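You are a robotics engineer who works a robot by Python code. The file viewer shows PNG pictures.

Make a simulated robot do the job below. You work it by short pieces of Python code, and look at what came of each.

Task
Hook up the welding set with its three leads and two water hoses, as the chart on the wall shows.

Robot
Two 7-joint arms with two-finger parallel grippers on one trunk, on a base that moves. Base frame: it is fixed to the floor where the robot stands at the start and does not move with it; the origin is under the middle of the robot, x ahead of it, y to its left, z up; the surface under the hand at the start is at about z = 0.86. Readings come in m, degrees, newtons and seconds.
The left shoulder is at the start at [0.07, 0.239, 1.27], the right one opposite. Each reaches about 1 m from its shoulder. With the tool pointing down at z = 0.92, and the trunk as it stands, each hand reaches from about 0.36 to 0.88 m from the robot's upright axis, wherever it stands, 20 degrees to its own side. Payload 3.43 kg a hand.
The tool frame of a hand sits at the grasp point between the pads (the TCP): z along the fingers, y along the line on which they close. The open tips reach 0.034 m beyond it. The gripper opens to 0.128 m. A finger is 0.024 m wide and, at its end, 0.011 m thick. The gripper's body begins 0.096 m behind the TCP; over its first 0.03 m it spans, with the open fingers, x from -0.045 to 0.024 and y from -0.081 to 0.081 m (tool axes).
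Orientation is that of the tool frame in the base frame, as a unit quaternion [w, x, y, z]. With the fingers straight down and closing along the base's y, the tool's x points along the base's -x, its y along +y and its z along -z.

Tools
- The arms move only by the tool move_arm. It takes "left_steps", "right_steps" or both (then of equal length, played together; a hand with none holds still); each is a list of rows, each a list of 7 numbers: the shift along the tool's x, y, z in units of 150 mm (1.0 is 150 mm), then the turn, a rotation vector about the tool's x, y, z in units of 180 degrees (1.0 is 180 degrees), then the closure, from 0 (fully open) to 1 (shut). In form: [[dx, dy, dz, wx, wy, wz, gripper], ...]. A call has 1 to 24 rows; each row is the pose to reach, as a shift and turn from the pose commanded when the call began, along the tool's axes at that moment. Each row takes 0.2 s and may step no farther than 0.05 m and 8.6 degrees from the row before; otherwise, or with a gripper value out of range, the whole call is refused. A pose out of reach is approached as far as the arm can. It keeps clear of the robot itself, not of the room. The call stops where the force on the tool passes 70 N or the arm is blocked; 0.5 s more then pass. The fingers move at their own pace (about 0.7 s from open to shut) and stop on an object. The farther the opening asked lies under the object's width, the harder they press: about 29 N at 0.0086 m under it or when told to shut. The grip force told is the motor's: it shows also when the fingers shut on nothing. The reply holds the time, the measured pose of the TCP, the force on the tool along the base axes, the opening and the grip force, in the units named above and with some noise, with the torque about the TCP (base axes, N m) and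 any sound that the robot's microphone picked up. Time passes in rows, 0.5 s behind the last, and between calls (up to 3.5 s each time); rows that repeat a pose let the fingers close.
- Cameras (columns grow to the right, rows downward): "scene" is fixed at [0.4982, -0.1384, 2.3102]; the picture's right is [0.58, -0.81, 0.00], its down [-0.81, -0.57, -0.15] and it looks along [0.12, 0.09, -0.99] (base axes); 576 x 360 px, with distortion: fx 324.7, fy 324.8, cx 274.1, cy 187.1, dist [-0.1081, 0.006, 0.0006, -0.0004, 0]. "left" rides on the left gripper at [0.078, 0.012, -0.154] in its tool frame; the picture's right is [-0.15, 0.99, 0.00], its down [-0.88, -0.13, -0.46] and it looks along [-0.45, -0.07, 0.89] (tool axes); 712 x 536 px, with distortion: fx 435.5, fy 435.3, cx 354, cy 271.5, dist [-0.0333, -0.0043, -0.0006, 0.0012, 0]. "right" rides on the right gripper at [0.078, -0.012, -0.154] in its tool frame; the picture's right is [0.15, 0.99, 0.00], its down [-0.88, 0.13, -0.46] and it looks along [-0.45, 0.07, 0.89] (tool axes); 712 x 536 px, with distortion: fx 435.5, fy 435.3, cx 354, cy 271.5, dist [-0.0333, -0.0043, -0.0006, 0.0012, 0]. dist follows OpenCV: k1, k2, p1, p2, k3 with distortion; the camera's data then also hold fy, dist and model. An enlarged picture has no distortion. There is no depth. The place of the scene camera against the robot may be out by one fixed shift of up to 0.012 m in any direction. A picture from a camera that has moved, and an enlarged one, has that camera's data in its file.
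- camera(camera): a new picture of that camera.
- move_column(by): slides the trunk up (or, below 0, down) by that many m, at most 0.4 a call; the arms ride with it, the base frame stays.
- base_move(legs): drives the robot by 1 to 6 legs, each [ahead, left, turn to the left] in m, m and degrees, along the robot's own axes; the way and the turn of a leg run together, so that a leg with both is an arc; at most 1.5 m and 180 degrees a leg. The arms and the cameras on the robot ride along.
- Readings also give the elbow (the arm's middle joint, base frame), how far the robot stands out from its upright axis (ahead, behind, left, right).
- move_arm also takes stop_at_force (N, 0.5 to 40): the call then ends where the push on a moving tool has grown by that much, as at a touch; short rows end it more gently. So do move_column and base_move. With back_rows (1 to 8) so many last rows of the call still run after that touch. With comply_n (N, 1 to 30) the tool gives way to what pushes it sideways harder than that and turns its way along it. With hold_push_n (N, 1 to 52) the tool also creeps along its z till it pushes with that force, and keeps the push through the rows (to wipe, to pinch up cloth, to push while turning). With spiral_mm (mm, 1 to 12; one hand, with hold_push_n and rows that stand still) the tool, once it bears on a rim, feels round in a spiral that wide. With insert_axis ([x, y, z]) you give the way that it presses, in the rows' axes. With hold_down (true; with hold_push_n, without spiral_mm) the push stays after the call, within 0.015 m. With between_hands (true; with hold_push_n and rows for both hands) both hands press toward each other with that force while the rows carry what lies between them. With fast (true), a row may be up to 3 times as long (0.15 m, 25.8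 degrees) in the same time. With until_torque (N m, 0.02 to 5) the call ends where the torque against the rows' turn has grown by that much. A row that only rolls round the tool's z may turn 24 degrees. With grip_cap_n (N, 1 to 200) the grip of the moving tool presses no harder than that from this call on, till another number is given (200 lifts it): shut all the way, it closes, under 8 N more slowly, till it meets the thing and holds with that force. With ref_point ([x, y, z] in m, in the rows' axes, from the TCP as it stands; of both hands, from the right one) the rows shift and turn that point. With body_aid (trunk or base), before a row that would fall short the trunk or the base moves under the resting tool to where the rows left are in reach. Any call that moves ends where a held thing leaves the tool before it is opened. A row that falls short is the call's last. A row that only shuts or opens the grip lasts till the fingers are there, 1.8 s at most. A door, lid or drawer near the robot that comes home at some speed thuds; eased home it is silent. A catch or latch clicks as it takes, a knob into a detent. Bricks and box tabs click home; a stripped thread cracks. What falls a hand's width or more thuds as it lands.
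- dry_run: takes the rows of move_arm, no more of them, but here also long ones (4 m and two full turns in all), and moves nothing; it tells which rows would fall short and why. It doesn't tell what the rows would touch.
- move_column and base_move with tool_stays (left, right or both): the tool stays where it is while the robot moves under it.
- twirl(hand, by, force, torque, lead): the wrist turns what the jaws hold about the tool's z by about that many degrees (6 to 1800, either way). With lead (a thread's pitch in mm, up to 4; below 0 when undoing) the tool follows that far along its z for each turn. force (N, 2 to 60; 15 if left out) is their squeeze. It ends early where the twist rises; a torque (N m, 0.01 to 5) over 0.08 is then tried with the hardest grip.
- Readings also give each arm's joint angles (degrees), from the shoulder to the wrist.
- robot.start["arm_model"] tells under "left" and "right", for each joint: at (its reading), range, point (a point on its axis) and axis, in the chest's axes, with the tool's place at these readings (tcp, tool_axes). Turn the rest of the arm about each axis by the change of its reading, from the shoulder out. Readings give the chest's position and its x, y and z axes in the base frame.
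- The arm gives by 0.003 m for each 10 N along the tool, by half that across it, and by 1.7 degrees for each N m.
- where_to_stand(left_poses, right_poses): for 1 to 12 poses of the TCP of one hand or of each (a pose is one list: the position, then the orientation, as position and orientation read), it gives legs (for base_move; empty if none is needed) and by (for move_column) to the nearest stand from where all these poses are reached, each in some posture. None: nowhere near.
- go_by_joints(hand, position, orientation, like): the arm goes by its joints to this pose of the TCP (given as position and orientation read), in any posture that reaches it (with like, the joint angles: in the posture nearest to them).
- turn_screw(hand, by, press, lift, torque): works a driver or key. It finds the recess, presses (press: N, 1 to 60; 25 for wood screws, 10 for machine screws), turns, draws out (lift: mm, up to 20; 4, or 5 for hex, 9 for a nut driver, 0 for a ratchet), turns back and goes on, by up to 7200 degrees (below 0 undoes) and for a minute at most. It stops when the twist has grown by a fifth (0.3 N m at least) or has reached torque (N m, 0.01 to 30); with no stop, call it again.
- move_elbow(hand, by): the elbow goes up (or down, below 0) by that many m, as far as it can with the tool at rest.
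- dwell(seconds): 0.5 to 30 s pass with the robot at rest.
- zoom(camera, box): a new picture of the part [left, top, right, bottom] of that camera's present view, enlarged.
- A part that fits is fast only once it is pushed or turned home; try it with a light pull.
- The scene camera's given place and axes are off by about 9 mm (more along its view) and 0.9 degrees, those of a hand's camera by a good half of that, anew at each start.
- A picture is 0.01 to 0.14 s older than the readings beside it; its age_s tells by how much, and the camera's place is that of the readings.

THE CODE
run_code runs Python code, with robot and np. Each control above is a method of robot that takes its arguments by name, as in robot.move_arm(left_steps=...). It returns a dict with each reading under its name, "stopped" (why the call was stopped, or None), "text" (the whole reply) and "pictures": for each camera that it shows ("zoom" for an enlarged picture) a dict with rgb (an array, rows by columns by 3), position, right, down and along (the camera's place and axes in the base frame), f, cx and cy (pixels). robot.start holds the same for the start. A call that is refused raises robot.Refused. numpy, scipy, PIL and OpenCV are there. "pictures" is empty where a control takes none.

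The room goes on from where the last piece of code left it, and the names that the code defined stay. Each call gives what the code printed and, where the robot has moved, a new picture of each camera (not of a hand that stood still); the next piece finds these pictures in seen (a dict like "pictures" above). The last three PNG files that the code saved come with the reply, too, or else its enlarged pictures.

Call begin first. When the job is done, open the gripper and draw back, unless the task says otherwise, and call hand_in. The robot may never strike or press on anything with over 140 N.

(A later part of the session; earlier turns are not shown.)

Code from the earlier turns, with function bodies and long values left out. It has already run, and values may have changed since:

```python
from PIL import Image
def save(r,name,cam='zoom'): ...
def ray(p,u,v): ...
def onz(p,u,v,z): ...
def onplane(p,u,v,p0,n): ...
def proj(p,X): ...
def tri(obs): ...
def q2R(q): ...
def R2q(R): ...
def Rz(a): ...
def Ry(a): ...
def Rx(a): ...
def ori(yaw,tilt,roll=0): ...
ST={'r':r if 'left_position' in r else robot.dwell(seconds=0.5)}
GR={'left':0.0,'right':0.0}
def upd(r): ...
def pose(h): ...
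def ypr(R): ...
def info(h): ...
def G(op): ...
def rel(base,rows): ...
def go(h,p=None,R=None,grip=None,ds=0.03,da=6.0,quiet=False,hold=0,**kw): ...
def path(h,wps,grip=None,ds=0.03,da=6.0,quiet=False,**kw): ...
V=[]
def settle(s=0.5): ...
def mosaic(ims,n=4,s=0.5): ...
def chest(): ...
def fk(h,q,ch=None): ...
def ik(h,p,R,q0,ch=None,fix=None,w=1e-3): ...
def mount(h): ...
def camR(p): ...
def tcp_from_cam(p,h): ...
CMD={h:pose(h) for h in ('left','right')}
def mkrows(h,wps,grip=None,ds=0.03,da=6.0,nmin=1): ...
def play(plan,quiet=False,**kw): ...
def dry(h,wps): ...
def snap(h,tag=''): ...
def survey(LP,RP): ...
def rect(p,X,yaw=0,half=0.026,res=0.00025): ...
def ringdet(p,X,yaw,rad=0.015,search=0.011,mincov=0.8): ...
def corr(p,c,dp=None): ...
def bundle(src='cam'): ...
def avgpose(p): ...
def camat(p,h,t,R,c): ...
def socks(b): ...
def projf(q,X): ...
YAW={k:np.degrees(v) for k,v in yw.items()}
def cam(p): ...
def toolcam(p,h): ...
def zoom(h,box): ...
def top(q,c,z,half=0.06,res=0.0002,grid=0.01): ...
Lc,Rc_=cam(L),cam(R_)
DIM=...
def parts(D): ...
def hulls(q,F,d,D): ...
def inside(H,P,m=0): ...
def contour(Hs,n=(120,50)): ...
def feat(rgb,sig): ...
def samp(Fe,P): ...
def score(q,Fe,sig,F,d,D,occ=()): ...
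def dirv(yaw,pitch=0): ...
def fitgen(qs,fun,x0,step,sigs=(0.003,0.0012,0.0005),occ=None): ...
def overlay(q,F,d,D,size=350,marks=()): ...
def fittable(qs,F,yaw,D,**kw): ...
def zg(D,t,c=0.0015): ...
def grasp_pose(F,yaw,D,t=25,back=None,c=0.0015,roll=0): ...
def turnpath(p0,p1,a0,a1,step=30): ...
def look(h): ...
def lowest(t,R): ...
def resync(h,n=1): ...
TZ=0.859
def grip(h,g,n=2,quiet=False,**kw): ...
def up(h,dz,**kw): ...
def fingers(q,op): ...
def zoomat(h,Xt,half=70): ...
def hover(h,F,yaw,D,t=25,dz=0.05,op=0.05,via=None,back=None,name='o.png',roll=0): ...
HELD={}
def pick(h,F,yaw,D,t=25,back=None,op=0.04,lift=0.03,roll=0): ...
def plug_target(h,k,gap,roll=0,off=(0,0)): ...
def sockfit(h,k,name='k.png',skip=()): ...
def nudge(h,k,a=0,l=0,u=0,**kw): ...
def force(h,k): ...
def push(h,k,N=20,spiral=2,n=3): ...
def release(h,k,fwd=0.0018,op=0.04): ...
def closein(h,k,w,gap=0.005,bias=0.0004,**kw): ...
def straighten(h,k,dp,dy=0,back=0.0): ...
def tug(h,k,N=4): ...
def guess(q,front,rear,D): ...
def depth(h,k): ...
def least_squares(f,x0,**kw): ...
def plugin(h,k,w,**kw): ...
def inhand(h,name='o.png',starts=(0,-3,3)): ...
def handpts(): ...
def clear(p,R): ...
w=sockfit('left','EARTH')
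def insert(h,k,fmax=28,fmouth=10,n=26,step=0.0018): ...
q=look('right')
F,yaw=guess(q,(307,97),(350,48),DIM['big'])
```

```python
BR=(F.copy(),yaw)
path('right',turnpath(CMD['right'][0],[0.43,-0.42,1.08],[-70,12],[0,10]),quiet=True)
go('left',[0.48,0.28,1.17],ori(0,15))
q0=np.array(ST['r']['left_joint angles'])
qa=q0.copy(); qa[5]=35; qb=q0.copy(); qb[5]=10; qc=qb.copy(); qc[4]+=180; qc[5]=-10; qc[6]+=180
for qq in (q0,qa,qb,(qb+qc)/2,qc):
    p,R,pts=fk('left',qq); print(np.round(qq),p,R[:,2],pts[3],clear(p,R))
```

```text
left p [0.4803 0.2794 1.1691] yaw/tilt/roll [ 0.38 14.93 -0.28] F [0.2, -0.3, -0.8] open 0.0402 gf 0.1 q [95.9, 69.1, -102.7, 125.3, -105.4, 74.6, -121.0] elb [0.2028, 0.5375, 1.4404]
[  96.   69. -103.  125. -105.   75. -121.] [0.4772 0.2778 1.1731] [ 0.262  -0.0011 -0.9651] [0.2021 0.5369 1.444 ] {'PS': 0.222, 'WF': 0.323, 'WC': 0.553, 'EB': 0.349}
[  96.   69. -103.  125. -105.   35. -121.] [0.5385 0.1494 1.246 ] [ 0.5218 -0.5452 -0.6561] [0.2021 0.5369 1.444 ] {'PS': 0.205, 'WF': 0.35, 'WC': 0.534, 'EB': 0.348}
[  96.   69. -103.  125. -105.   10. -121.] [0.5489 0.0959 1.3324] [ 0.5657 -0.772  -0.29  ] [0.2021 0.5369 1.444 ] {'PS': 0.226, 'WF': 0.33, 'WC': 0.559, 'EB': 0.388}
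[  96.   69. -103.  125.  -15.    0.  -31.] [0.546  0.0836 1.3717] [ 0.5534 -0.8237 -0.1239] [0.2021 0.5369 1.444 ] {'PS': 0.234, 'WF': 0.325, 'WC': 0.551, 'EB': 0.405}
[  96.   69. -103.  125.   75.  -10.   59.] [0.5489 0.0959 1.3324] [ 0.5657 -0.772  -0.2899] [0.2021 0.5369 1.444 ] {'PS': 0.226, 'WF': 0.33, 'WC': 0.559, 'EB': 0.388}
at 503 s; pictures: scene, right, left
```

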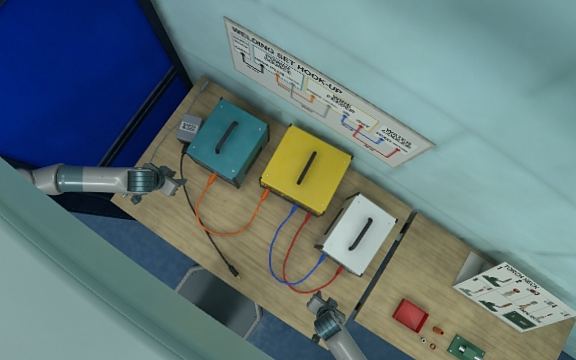

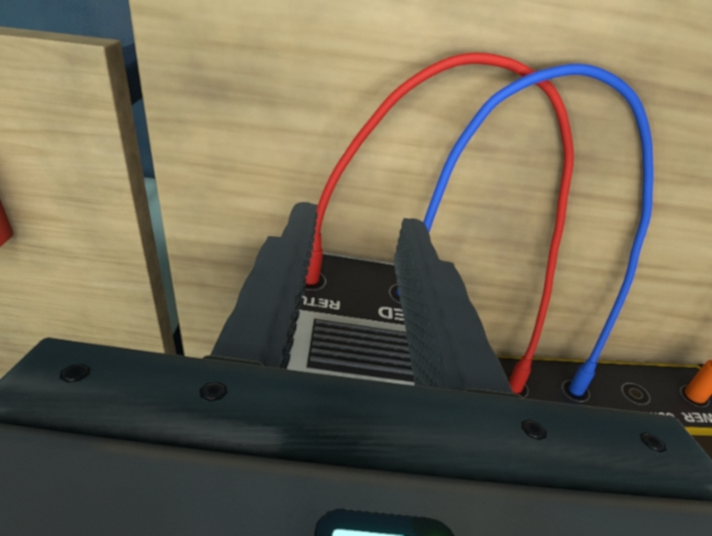

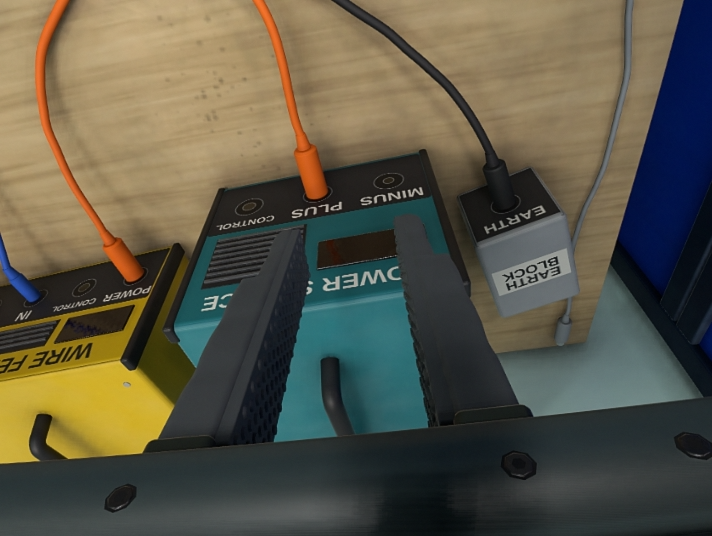

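```python
def goj(h,qq):
    p,R,_=fk(h,qq); r=upd(robot.go_by_joints(hand=h,position=[float(v) for v in p],orientation=R2q(R),like=[float(v) for v in qq])); CMD[h]=pose(h); info(h)
    if r['stopped']: print('STOPPED',r['stopped'])
    return not r['stopped']
qb=q0.copy(); qb[5]=20; qc=qb.copy(); qc[4]+=180; qc[5]=-20; qc[6]+=180; qd=qc.copy(); qd[5]=-q0[5]
for qq in (qb,qc,qd):
    if not goj('left',qq): break
resync('left'); print(ST['r']['text'])
```

```text
left p [0.5481 0.1127 1.2944] yaw/tilt/roll [ 14.37  39.62 -54.38] F [0.9, 0.1, 0.2] open 0.0402 gf 0.0 q [88.0, 69.6, -93.7, 126.0, -106.7, 23.1, -121.3] elb [0.1987, 0.5382, 1.4295]
left p [0.5479 0.114  1.3014] yaw/tilt/roll [ 14.22  39.46 -54.58] F [0.5, 0.8, 0.7] open 0.0402 gf 0.1 q [88.8, 69.7, -94.9, 125.8, 74.0, -22.5, 58.0] elb [0.1977, 0.539, 1.4403]
left p [0.4761 0.276  1.1868] yaw/tilt/roll [ 0.28 15.17 -0.38] F [0.0, 0.6, -0.1] open 0.0402 gf 0.1 q [94.8, 69.4, -101.1, 126.2, 74.4, -75.4, 59.4] elb [0.1978, 0.5392, 1.4544]
time: 513.6
left_position: [0.4762, 0.276, 1.1868]
left_orientation: [0.131, -0.002, 0.991, -0.002]
left_contact_force: [-0.2, 0.6, -1.4]
left_mean force: [-0.27, 0.05, 0.17]
left_wrist_torque: [0.01, -0.03, 0.03]
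left_opening: 0.0402
left_finger_force: 0.0
left_joint angles: [94.9, 69.4, -101.1, 126.2, 74.5, -75.5, 59.4]
left_elbow: [0.2008, 0.5374, 1.4554]
right_position: [0.4274, -0.4197, 1.0797]
right_orientation: [0.089, 0.001, 0.996, -0.002]
right_contact_force: [-0.3, 0.4, 0.4]
right_mean force: [-0.11, -0.02, 0.07]
right_wrist_torque: [0.01, -0.03, 0.04]
right_opening: 0.0397
right_finger_force: 0.0
right_joint angles: [94.5, 62.6, -120.6, 129.3, -116.8, 65.2, -106.4]
right_elbow: [0.2441, -0.6978, 1.4468]
trunk travel left (down, up): [-0.926, 0.014]
robot x, y, heading: [-0.0537, -0.0899, -0.3]
stands out: [0.548, 0.299, 0.705, 0.686]
chest position: [-0.0458, -0.0917, 1.4453]
chest axes: [[1.0, 0.0, -0.0032], [0.0, 1.0, -0.0001], [0.0032, 0.0001, 1.0]]
stops so far: 1
at 514 s; pictures: scene, left
```

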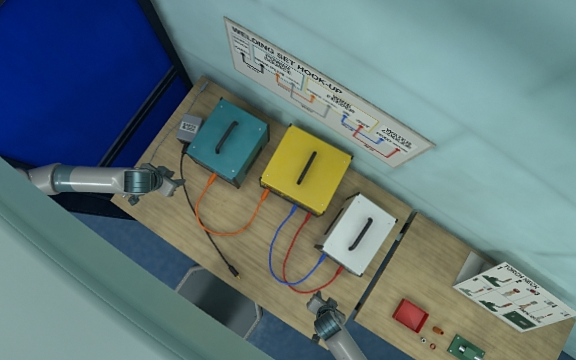

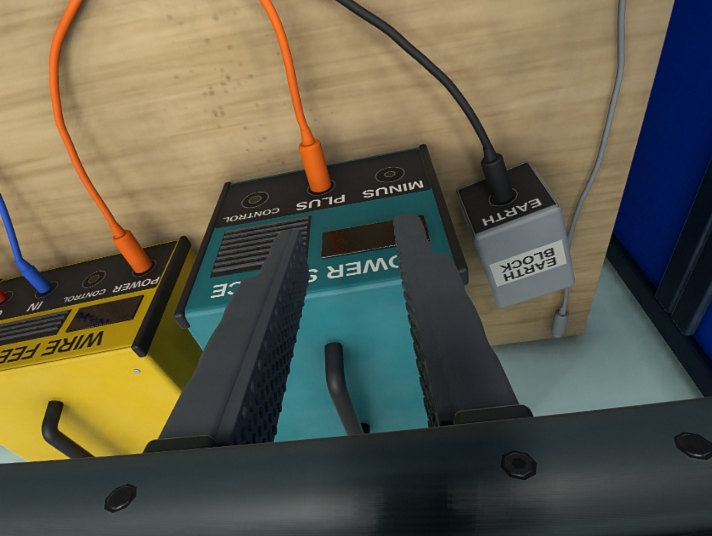

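```python
F,yaw=BR
p,R=grasp_pose(F,yaw,DIM['big'])
wps=[([0.45,0.18,1.08],ori(-35,15)),([0.38,0.05,1.02],ori(-75,20))]
dry('left',wps+[(p+[0,0,0.04],R),(p,R)])
path('left',wps,quiet=True)
F,yaw=hover('left',F,yaw,DIM['big'],dz=0.04,op=0.045,name='h.png')
```

```text
every row is in reach
left p [ 0.2965 -0.0647  0.9369] yaw/tilt/roll [-104.7    24.98   -0.16] F [0.6, 0.2, 1.4] open 0.0454 gf 0.1 q [68.8, 29.6, -119.9, 121.9, 50.1, -43.9, 0.5] elb [0.3732, 0.3377, 1.2906]
plug [ 0.2852 -0.0987  0.87  ] -104.8 0.65
at 520 s; pictures: scene, left, h.png
```

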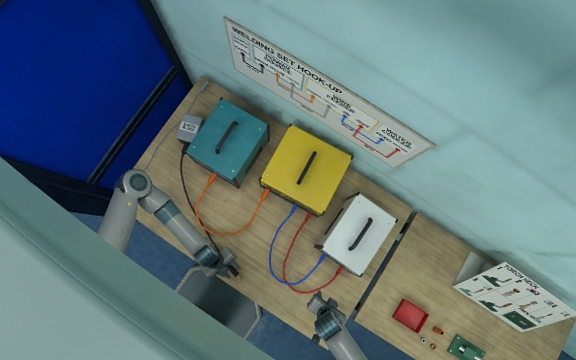

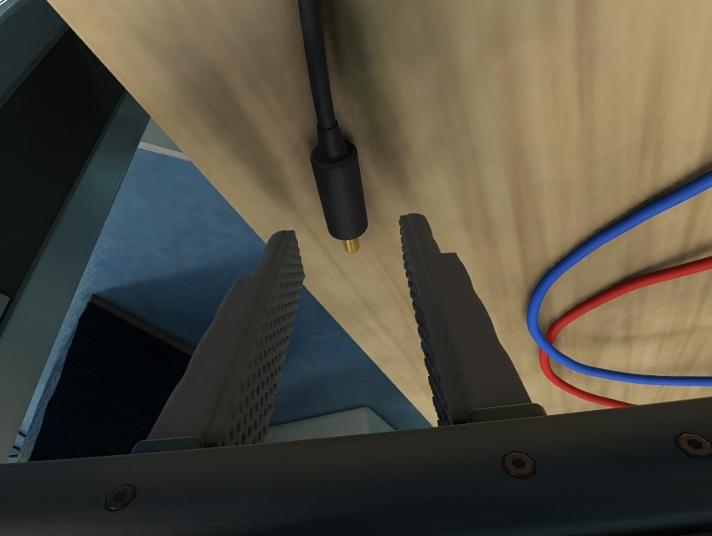

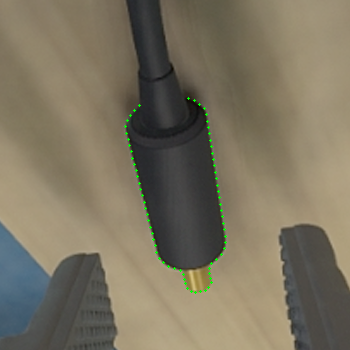

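```python
if pick('left',F,yaw,DIM['big'],op=0.042,lift=0.02):
    r=path('left',[([0.285,-0.02,0.925],ori(-80,25)),([0.29,0.04,0.935],ori(-60,25))],ds=0.012,da=4)
    save(zoom('scene',[130,140,270,290]),'s1.png')
```

```text
>> ["stopped in row 6 (left hand): the force on the tool changed by as much as was asked; the commanded pose now lies on the row's line, as far along as the tool got"]
lowest 0.8602
plug [ 0.2856 -0.0982  0.87  ] -104.8 0.62
left p [ 0.2963 -0.0644  0.8958] yaw/tilt/roll [-104.68   24.91   -0.26] F [-0.6, 0.7, -0.1] open 0.0193 gf 29.1 q [65.2, 28.6, -120.7, 116.7, 48.5, -41.3, -1.5] elb [0.3658, 0.3313, 1.2666]
in hand: slide mm 0.7 pitch down 0.0 y mm 0.4 yaw 0.5 score 0.68 [-0.0213  0.0006  0.0388] [-0.906   0.009   0.4233]
left p [0.2911 0.0409 0.9359] yaw/tilt/roll [-60.16  24.99   0.19] F [-0.7, 0.3, 0.2] open 0.0192 gf 29.0 q [47.5, 49.4, -104.1, 134.0, 21.0, -59.4, 39.0] elb [0.2382, 0.4522, 1.2364]
at 529 s; pictures: scene, left, o.png, s1.png
```

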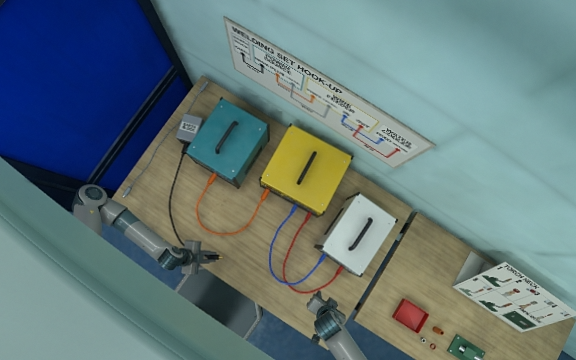

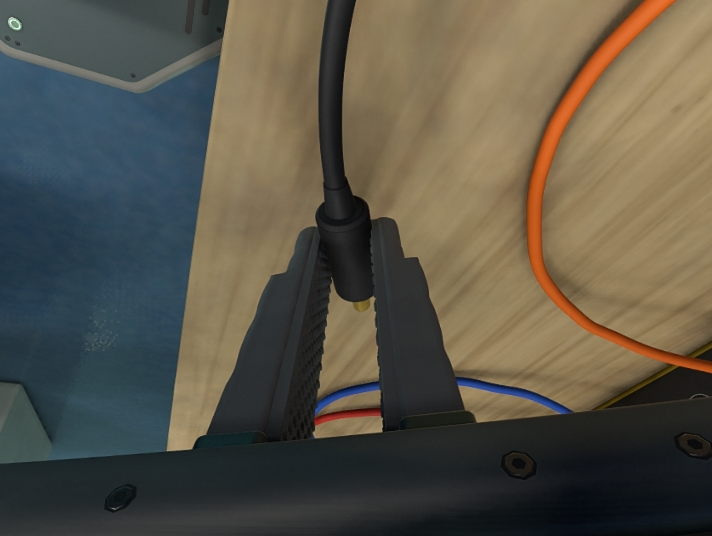

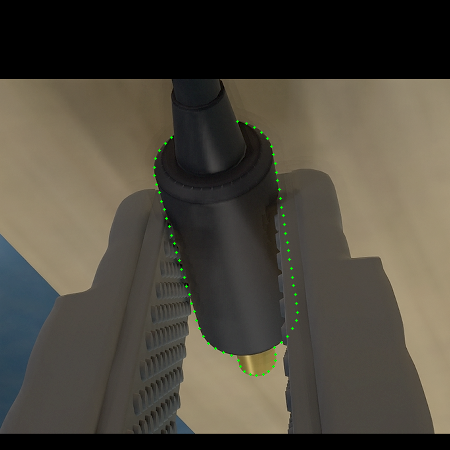

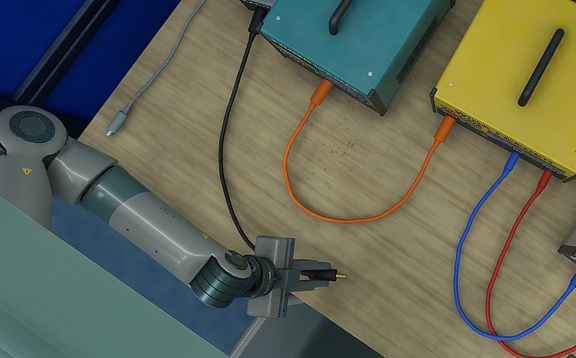

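```python
p,R=plug_target('left','MINUS',0.035); print(p,clear(p,R))
r=path('left',[([0.32,0.11,0.975],ori(-42,25)),([0.40,0.22,0.98],ori(-18,25)),([0.47,0.295,0.965],R),(p,R)],ds=0.015,da=4)
settle(); inhand('left'); w=sockfit('left','MINUS')
```

```text
[0.4993 0.3012 0.9372] {'PS': 0.084, 'WF': 0.229, 'WC': 0.528, 'EB': 0.161}
left p [0.5004 0.3029 0.9387] yaw/tilt/roll [ 3.7  25.31 -0.24] F [-0.3, -0.6, -0.2] open 0.0192 gf 28.7 q [50.1, 63.5, -87.5, 109.9, 33.9, -53.7, 69.8] elb [0.1899, 0.5195, 1.3051]
in hand: slide mm 0.6 pitch down -0.4 y mm 0.3 yaw -0.1 score 0.67 [-0.0214  0.0002  0.0387] [-0.9089 -0.0016  0.417 ]
socket shift mm [ 0.2 -0.3  0.2 -0. ] pts 80 inner 43
tip->socket mm (along,left,up) [34.5 -1.4 -1.5] plug yaw err 0.1 pitch 0.7
at 537 s; pictures: scene, left, o.png, k.png
```

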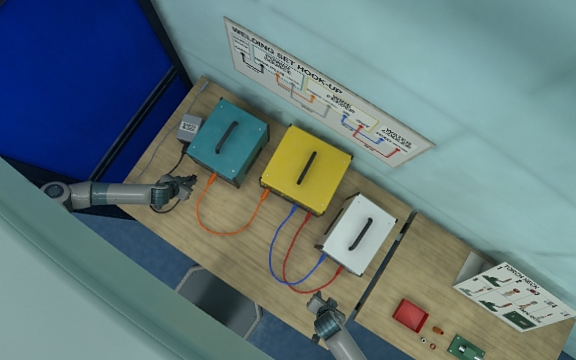

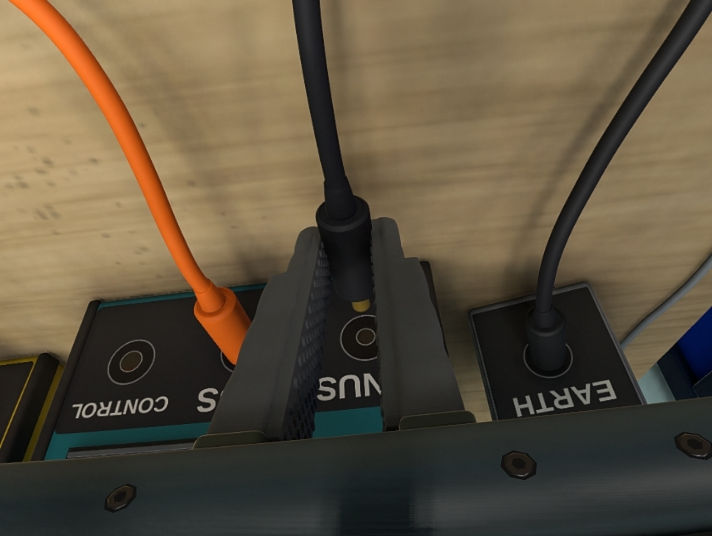

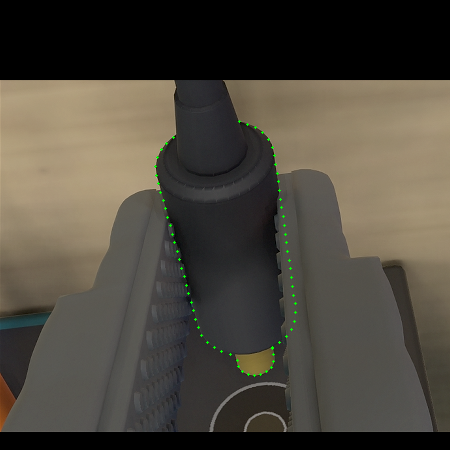

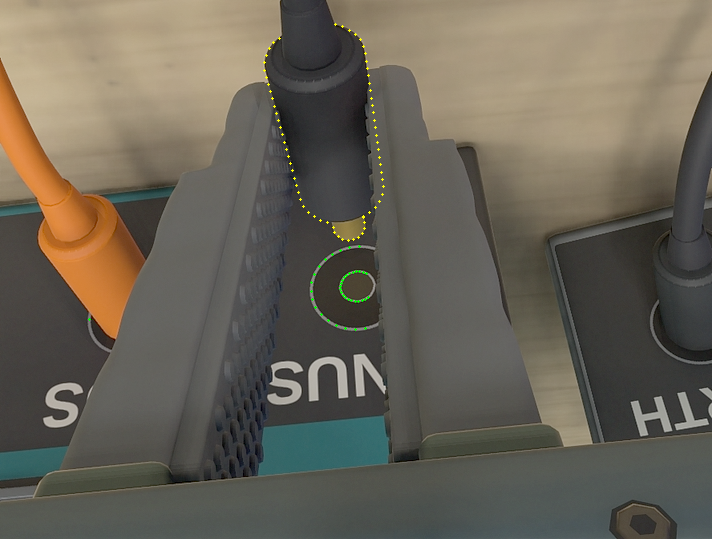

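```python
print(plugin('left','MINUS',w))
```

```text
socket shift mm [-0.7 -0.6 -0.1 -0.1] pts 63 inner 23
tip->socket mm (along,left,up) [ 5.   0.3 -0.5] plug yaw err 0.0 pitch 0.6
0 [-0.3 -0.5 -0.3] depth -0.6 []
1 [-0.8 -0.3 -0.8] depth 1.7 []
2 [-3.7 -0.2  0.5] depth 1.9 []
3 [-2.6 -0.7  0.5] depth 4.0 []
4 [-4.4 -0.4  0.1] depth 5.0 []
5 [-6.5 -0.5  2.3] depth 6.4 []
6 [-4.  -0.6 -0.3] depth 9.0 []
7 [-5.3 -0.9 -0.1] depth 10.5 []
8 [-7.  -0.9  0.2] depth 10.9 []
9 [-9.8 -0.5  0.7] depth 11.4 []
10 [-13.   -0.4   3.2] depth 11.8 []
11 [-16.    0.    2.8] depth 13.7 []
12 [-17.9  -0.1   2.9] depth 14.0 []
13 [-12.8   0.2  -0.3] depth 17.1 ['heard: snap']
snap
start [-12.7   0.3   0.1]
 eased [-4.3 -0.  -1.9]
 pull [-2.8 -0.9 -2.7]
 pull [-1.4  0.4 -3.1]
 pull [ 0.4 -0.5 -3.4]
 pull [ 2.8 -0.6 -3.1]
 pull [ 4.4  0.4 -3.4]
socket shift mm [ 0.5  0.1 -0.3  0. ] pts 50 inner 0
tip->socket mm (along,left,up) [-17.5   0.2  -0.4] plug yaw err 0.1 pitch 0.6
True
at 569 s; pictures: scene, left, k1.png, k.png
```

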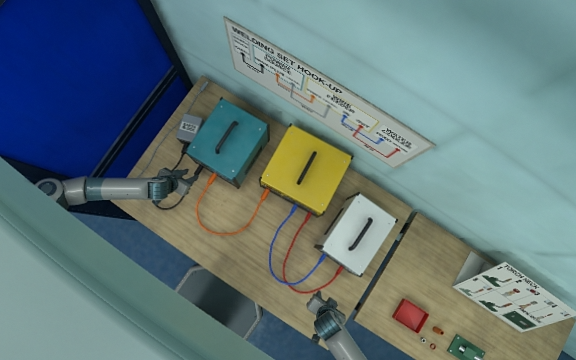

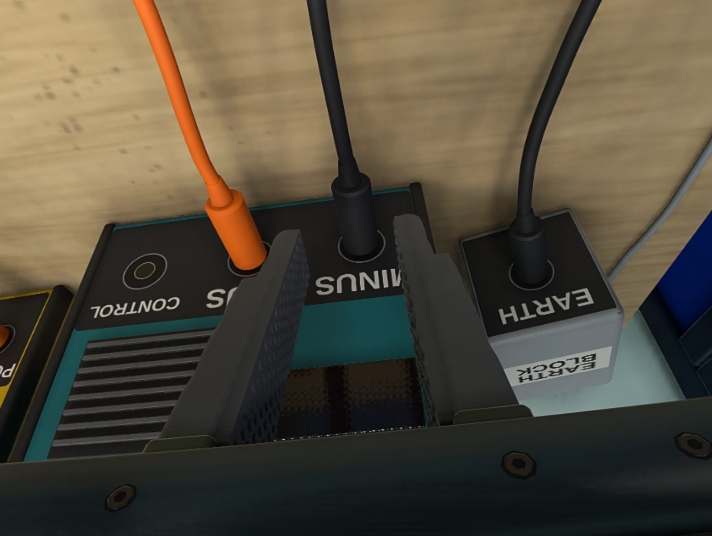

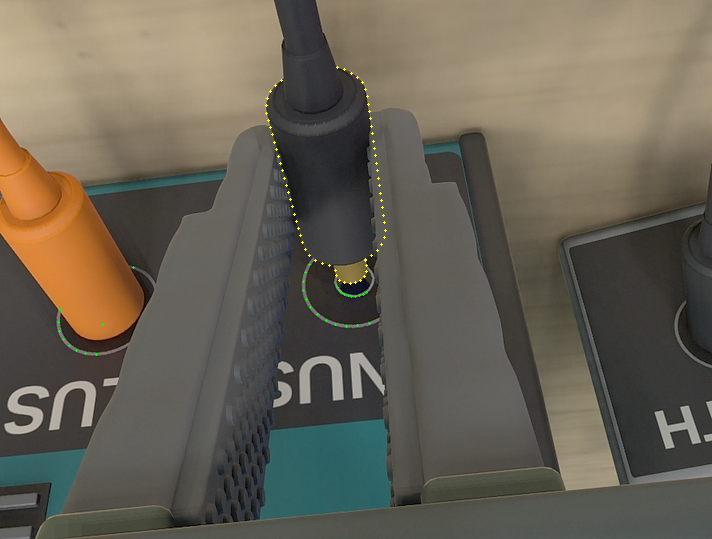

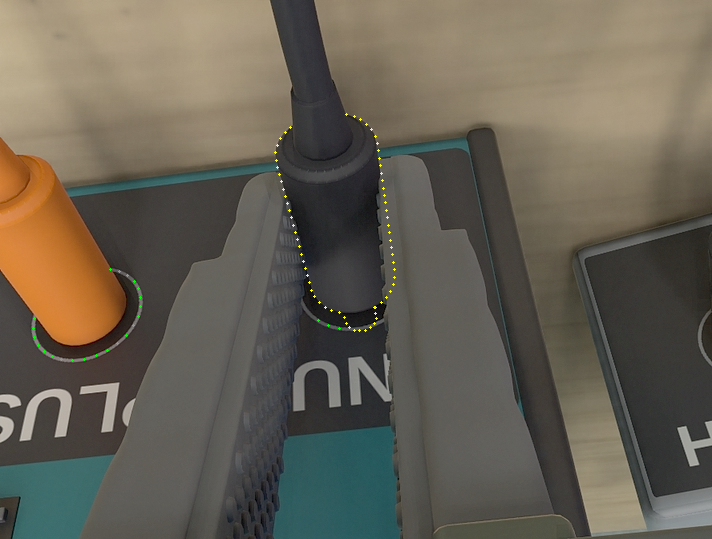

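```python
wps=[([0.44,0.31,1.05],ori(0,12))]+turnpath([0.44,0.31,1.05],[0.34,0.36,1.04],[0,12],[-150,12])+[([0.33,0.46,1.02],ori(-172,18))]
p,R=grasp_pose([0.276,0.5335],-179,DIM['ctl'])
dry('left',wps+[(p+[0,0,0.04],R),(p,R)])
r=path('left',wps,grip=G(0.05))
q=look('left'); print(ST['r']['stands out'])
```

```text
every row is in reach
left p [0.3309 0.4599 1.022 ] yaw/tilt/roll [-171.96   17.85   -0.22] F [0.1, -1.0, 0.1] open 0.0502 gf 0.0 q [66.5, 80.5, -94.7, 102.8, 88.7, -79.1, -150.1] elb [0.1123, 0.5636, 1.403]
[0.529, 0.299, 0.726, 0.686]
at 578 s; pictures: scene, left
```

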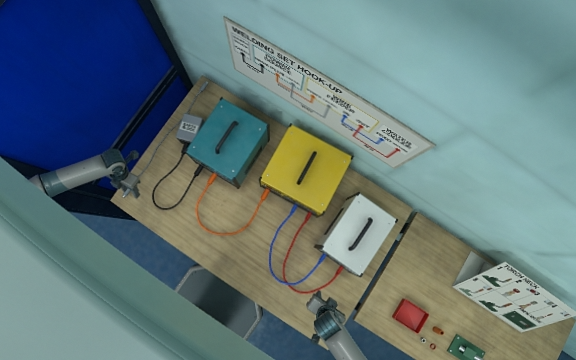

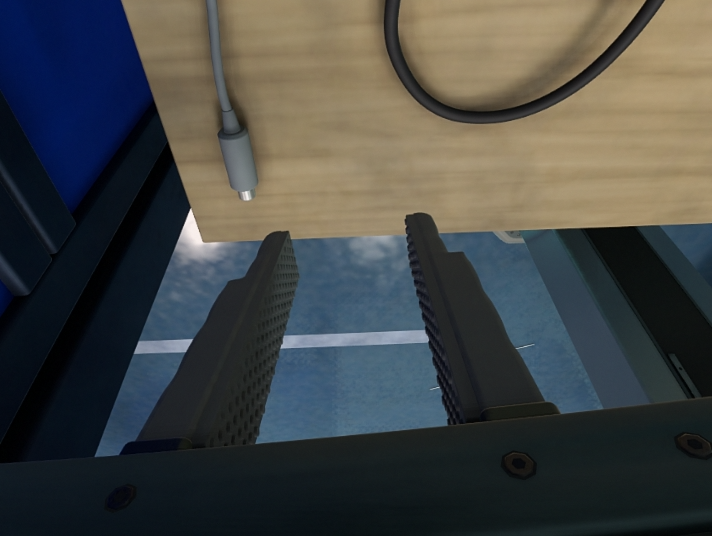

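```python
X=np.array([0.295,0.534,0.869]); cand=[]
for i,p in enumerate(V):
    if p['hand']!='left': continue
    c=cam(p); d=X-c['position']
    if d@c['along']<0.05: continue
    u=projf(c,X)[0]
    if 30<u[0]<690 and 30<u[1]<330 and np.linalg.norm(np.cross(d,c['along']))/(d@c['along'])<1.1: cand.append(i); 
print(cand)
pz=zoom('left',[180,100,300,210]); qz=cam(pz); save(pz,'z.png')
qs=[cam(V[i]) for i in cand[-8:]]
Image.fromarray(mosaic([overlay(c,np.array([0.276,0.5335,0.869]),dirv(180),DIM['ctl'],240) for c in qs+[Lc,qz]],n=5,s=1)).save('m.png')
```

```text
[63, 72, 82]
at 578 s; pictures: z.png, m.png
```

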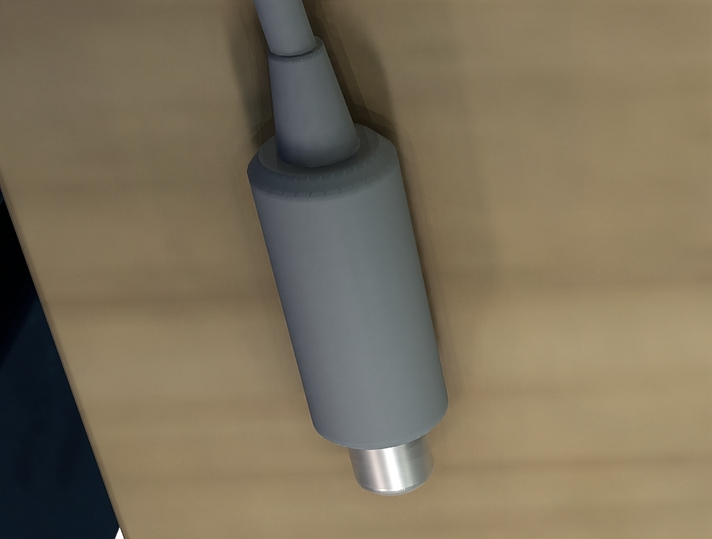

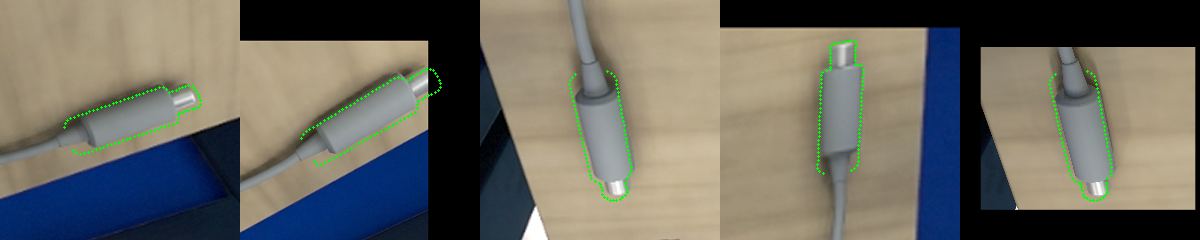

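```python
qs=[cam(V[63]),cam(V[72]),qz,Lc]
fun=lambda x:(np.array([x[0],x[1],0.8585+x[3]]),dirv(x[2]),dict(r=x[3],l=x[4],pr=x[5],pl=x[6]))
x,s=fitgen(qs,fun,[0.276,0.5335,180,0.0095,0.042,0.0055,0.011],[.002,.002,3,.001,.002,.001,.002],sigs=(0.0012,0.0005,0.0005)); print(x,s)
Image.fromarray(mosaic([overlay(c,*fun(x),300) for c in qs],n=4,s=1)).save('m.png')
DIM['ctl']=dict(r=round(x[3],4),l=round(x[4],4),pr=round(x[5],4),pl=round(x[6],4))
F=np.array([x[0],x[1],TZ+x[3]]); yaw=(x[2]+360)%360-360
F,yaw=hover('left',F,yaw,DIM['ctl'],dz=0.04,op=0.042,via=-172,name='h.png'); print(ST['r']['stands out'])
```

```text
[  0.2759   0.5316 181.4917   0.0098   0.0426   0.0057   0.0103] 0.49531078338623047
left p [0.31   0.5322 0.9368] yaw/tilt/roll [-178.45   25.18   -0.11] F [0.4, -0.5, 0.2] open 0.0425 gf 0.0 q [58.5, 74.2, -97.5, 82.8, 90.5, -76.0, -169.9] elb [0.1441, 0.5533, 1.3619]
plug [0.2763 0.5318 0.8688] -178.5 0.52
[0.526, 0.299, 0.711, 0.686]
at 580 s; pictures: scene, left, m.png, h.png
```

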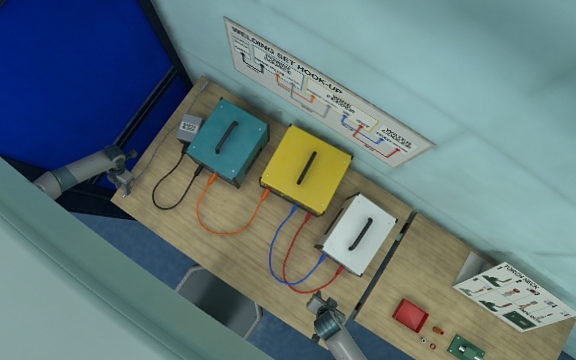

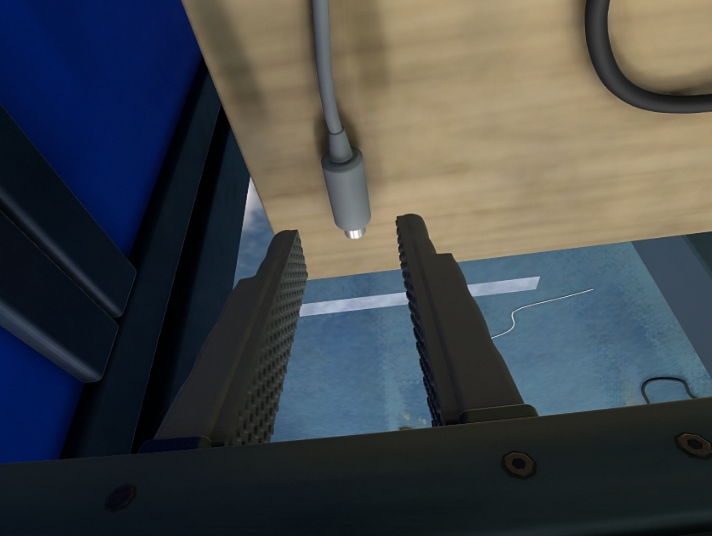

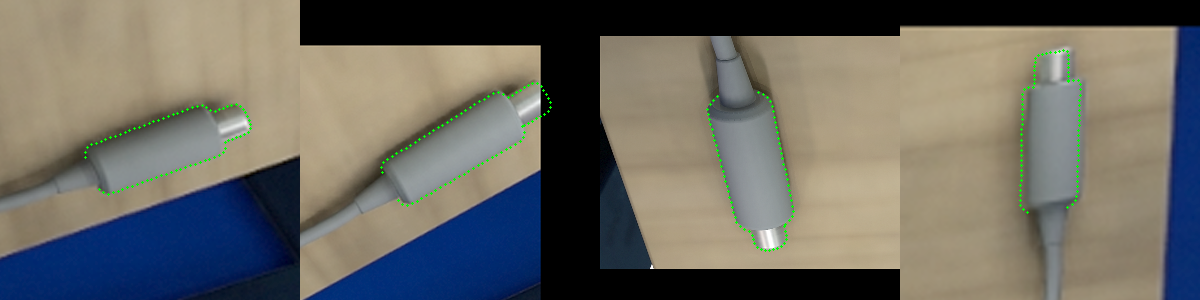

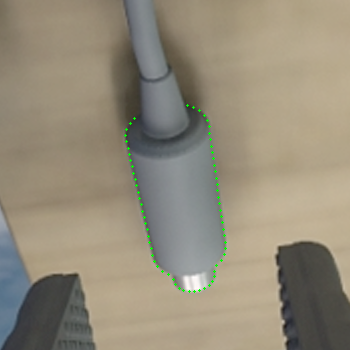

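```python
DIM['ctl']=dict(r=0.0097,l=0.0423,pr=0.0058,pl=0.0102)
def pick(h,F,yaw,D,t=25,back=None,op=0.04,lift=0.03,roll=0,dyaw=0):
    p,R=grasp_pose(F,yaw,D,t,back,roll=roll)
    if dyaw:
        bk=D['l']/2 if back is None else back
        p,R=grasp_pose(np.array(F)-bk*dirv(yaw)+bk*dirv(yaw+dyaw),yaw+dyaw,D,t,back,roll=roll)
    r=go(h,p+[0,0,0.008],R,grip=G(op),hold=1,ds=0.015,quiet=True)
    if r['bad']: return False
    r=go(h,p+[0,0,-0.005],R,ds=0.002,stop_at_force=2.5,quiet=True)
    q=resync(h); print('lowest',round(lowest(*q['T']),4))
    if lowest(*q['T'])>TZ+0.0035: print('NOT DOWN'); return False
    up(h,0.0008,quiet=True)
    q=look(h); F2,y2,s=fittable([q],F,yaw,D,sigs=(0.0008,0.0004)); print('plug',F2,round(y2,1),round(s,2))
    t_,Rq=q['T']; Ft=Rq.T@(F2-t_); dt=Rq.T@dirv(y2); Ft[1]=0; dt[1]=0; dt/=np.linalg.norm(dt)
    C=Ft+dt*(0.003-Ft[0])/dt[0]
    HELD[h]=dict(F=Ft,d=dt,F0=Ft.copy(),d0=dt.copy(),C=C,D=D)
    grip(h,1.0,4)
    up(h,lift,ds=0.01,quiet=True); settle()
    inhand(h); return True
if pick('left',F,yaw,DIM['ctl'],op=0.04,lift=0.04,dyaw=4):
    dry('left',[([0.24,0.52,1.02],ori(-172,25)),([0.21,0.50,1.12],ori(-165,22)),([0.22,0.48,1.20],ori(-155,20)),([0.25,0.40,1.22],ori(-135,20)),([0.28,0.30,1.15],ori(-115,22)),([0.30,0.15,1.04],ori(-100,25)),([0.31,0.04,0.94],ori(-95,25))])
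```

```text
>> ["stopped in row 7 (left hand): the force on the tool changed by as much as was asked; the commanded pose now lies on the row's line, as far along as the tool got"]
lowest 0.8594
plug [0.2779 0.5321 0.8687] -178.4 0.47
left p [0.3103 0.5343 0.897 ] yaw/tilt/roll [-174.42   24.86   -0.29] F [-0.1, 0.1, -0.2] open 0.0174 gf 29.3 q [56.0, 70.7, -99.8, 76.7, 93.4, -71.0, -169.6] elb [0.158, 0.5453, 1.3431]
in hand: slide mm -0.3 pitch down -0.8 y mm 0.3 yaw 0.9 score 0.62 [-0.0172  0.0006  0.0386] [-0.9131  0.0152  0.4074]
every row is in reach
at 587 s; pictures: scene, left, o.png
```

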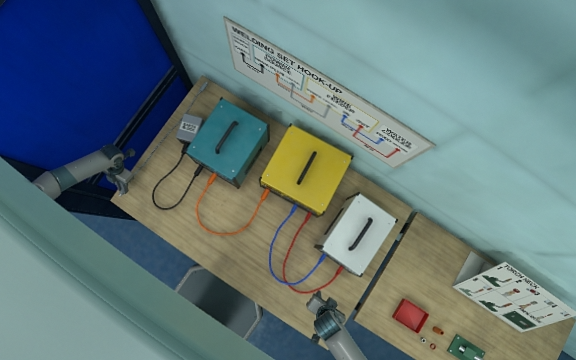

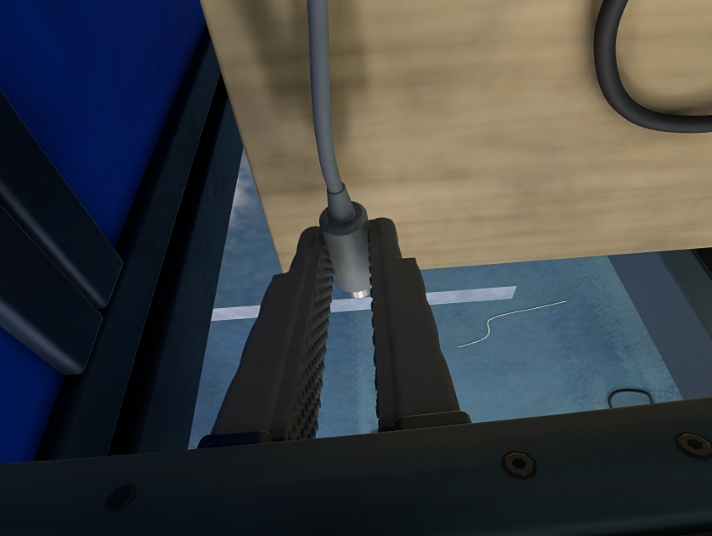

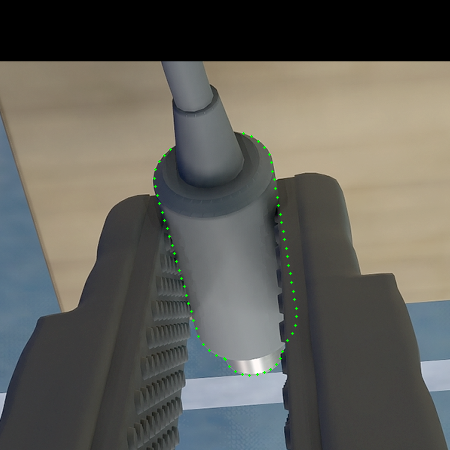

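```python
r=path('left',[([0.24,0.52,1.02],ori(-172,25)),([0.21,0.50,1.12],ori(-165,22))],ds=0.02,stop_at_force=5)
print(ST['r']['stands out'])
save(zoom('scene',[90,70,250,240]),'s1.png')
```

```text
left p [0.2119 0.4992 1.1207] yaw/tilt/roll [-165.37   22.22    0.06] F [0.2, -0.6, 0.3] open 0.0176 gf 28.9 q [65.9, 99.8, -86.8, 114.8, 96.0, -88.9, -151.3] elb [-0.0156, 0.5791, 1.4605]
[0.505, 0.299, 0.733, 0.686]
at 596 s; pictures: scene, left, s1.png
```

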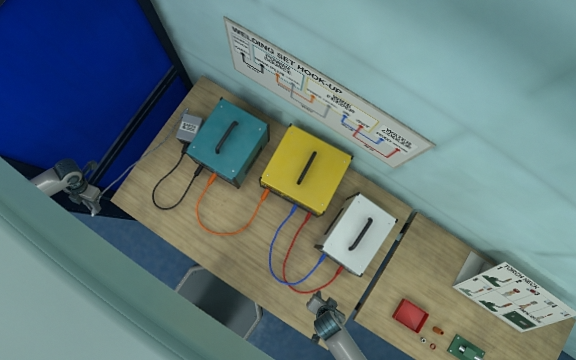

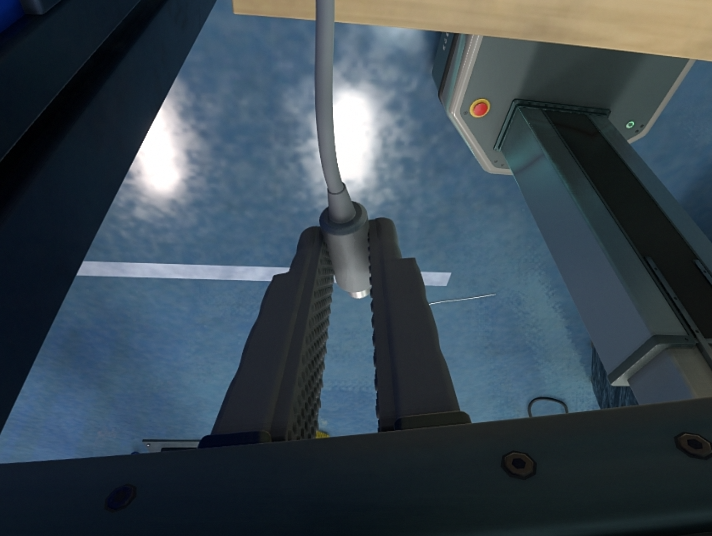

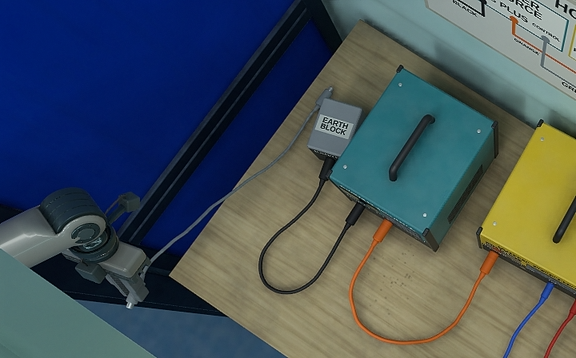

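```python
wps=[([0.13,0.49,1.17],ori(-168,22)),([0.08,0.48,1.23],ori(-170,20))]
dry('left',wps)
qq=np.array(ST['r']['left_joint angles'])
for p,R in wps:
    qq,e,pts=ik('left',np.array(p),R,qq); print(np.round(qq),round(e,4),pts[3])
r=path('left',wps[:1],ds=0.02,stop_at_force=5); print(ST['r']['stands out'])
if not r['bad']:
    r=path('left',wps[1:],ds=0.02,stop_at_force=5); print(ST['r']['stands out'])
save(zoom('scene',[60,70,250,240]),'s1.png')
```

```text
every row is in reach
[  67.  112.  -85.  126.   97.  -91. -155.] 0.0 [-0.1002  0.5576  1.4967]
[  69.  123.  -78.  133.  101.  -96. -159.] 0.0 [-0.1695  0.526   1.5231]
left p [0.1313 0.4886 1.1707] yaw/tilt/roll [-167.85   22.38    0.05] F [1.1, 0.7, -0.9] open 0.0176 gf 29.0 q [68.8, 112.2, -85.8, 126.3, 97.2, -92.9, -154.3] elb [-0.1055, 0.5583, 1.4879]
[0.504, 0.299, 0.714, 0.686]
left p [0.082  0.4789 1.2303] yaw/tilt/roll [-169.76   20.12    0.05] F [0.2, 0.4, 0.2] open 0.0176 gf 29.1 q [70.1, 122.9, -77.9, 133.6, 101.7, -98.0, -158.6] elb [-0.1721, 0.5266, 1.5156]
[0.504, 0.299, 0.688, 0.686]
at 605 s; pictures: scene, left, s1.png
```

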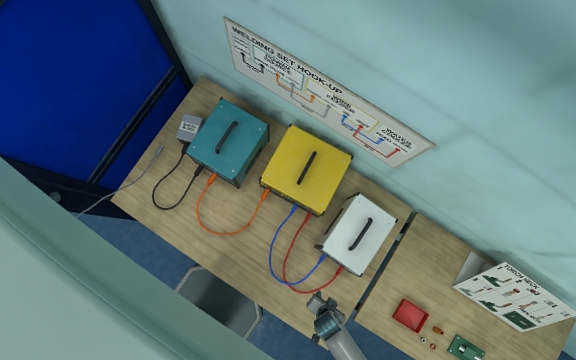

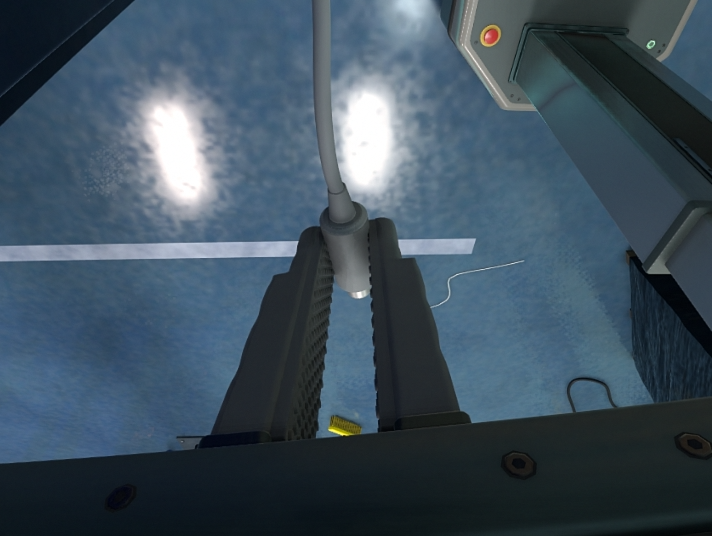

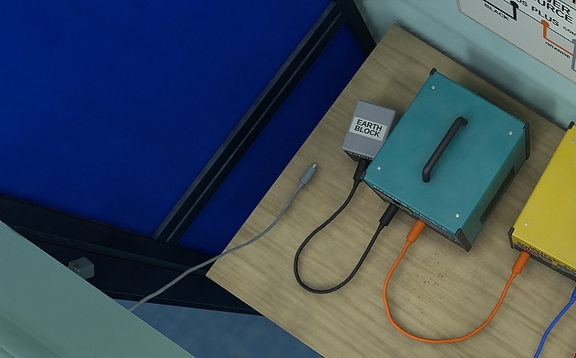

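```python
wps=[([0.15,0.37,1.22],ori(-150,20)),([0.24,0.24,1.19],ori(-125,22)),([0.29,0.13,1.09],ori(-110,25)),([0.31,0.05,0.99],ori(-100,25)),([0.31,0.02,0.93],ori(-95,25))]
dry('left',wps)
r=path('left',wps,ds=0.015,da=4)
save(zoom('scene',[100,110,270,290]),'s1.png')
```

```text
every row is in reach
left p [0.3105 0.0182 0.9317] yaw/tilt/roll [-95.33  25.04  -0.31] F [-0.8, -0.1, -0.8] open 0.0176 gf 29.3 q [41.8, 47.0, -85.5, 125.0, 53.3, -59.8, -18.5] elb [0.2315, 0.4403, 1.2056]
at 615 s; pictures: scene, left, s1.png
```

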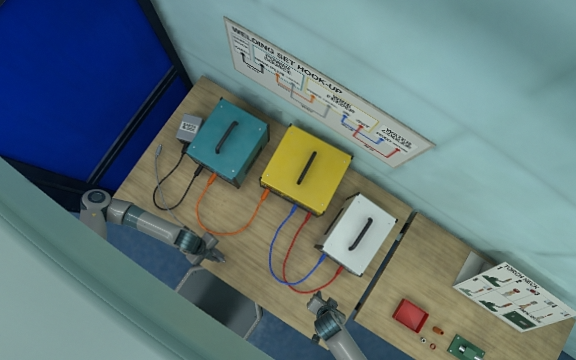

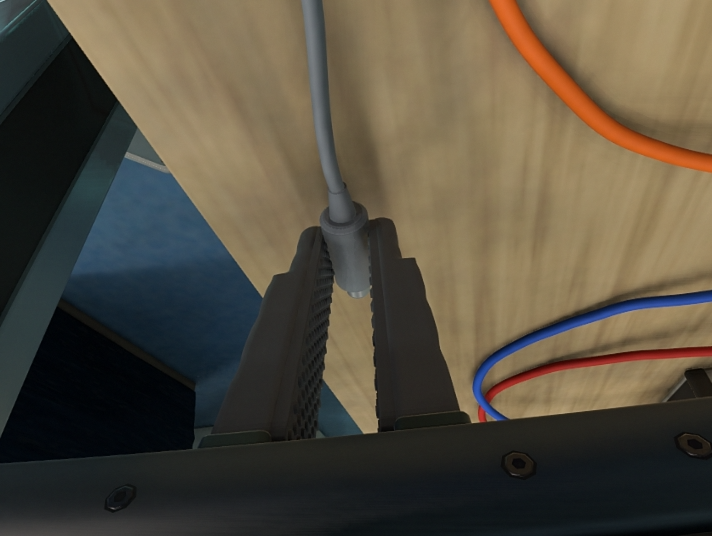

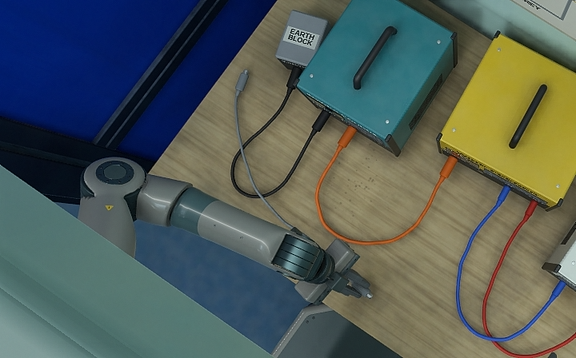

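```python
p0=CMD['left'][0]
go('left',[0.32,0.012,0.905],ds=0.01,quiet=True)
r=go('left',[0.32,0.012,0.892],ds=0.002,stop_at_force=2.0)
grip('left',G(0.04),4,quiet=True); 
t,R=pose('left'); H=HELD['left']; GN=(t+R@H['F'],-95); HELD['left']=None
settle(1.0); up('left',0.06,ds=0.02,quiet=True)
q=look('left'); F,yaw,s=fittable([q],GN[0],GN[1],DIM['ctl']); print(GN,F,yaw,s); GN=(F,yaw)
Image.fromarray(overlay(q,F,dirv(yaw),DIM['ctl'])).save('o.png')
wps=[([0.36,0.15,1.03],ori(-70,20)),([0.42,0.35,1.03],ori(-30,20)),([0.47,0.50,1.0],ori(5,22))]
dry('left',wps)
r=path('left',wps,grip=G(0.05)); q=look('left'); print(ST['r']['stands out'])
```

```text
>> ["stopped in row 7 (left hand): the force on the tool changed by as much as was asked; the commanded pose now lies on the row's line, as far along as the tool got"]
left p [0.3202 0.0105 0.8976] yaw/tilt/roll [-95.29  25.04  -0.49] F [0.0, -0.2, 0.0] open 0.0176 gf 29.6 q [40.9, 44.5, -87.1, 119.0, 52.6, -56.4, -20.8] elb [0.2345, 0.428, 1.1944]
(array([ 0.3173, -0.0214,  0.8702]), -95) [ 0.3181 -0.0212  0.8687] -95.11661103510366 0.5019640922546387
every row is in reach
left p [0.4657 0.5021 0.9992] yaw/tilt/roll [ 5.52 22.05 -0.14] F [0.8, 0.1, 0.2] open 0.0503 gf 0.0 q [42.3, 82.3, -72.2, 101.3, 63.0, -43.1, 35.4] elb [0.0864, 0.5704, 1.3816]
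[0.542, 0.299, 0.729, 0.686]
at 628 s; pictures: scene, left, o.png
```

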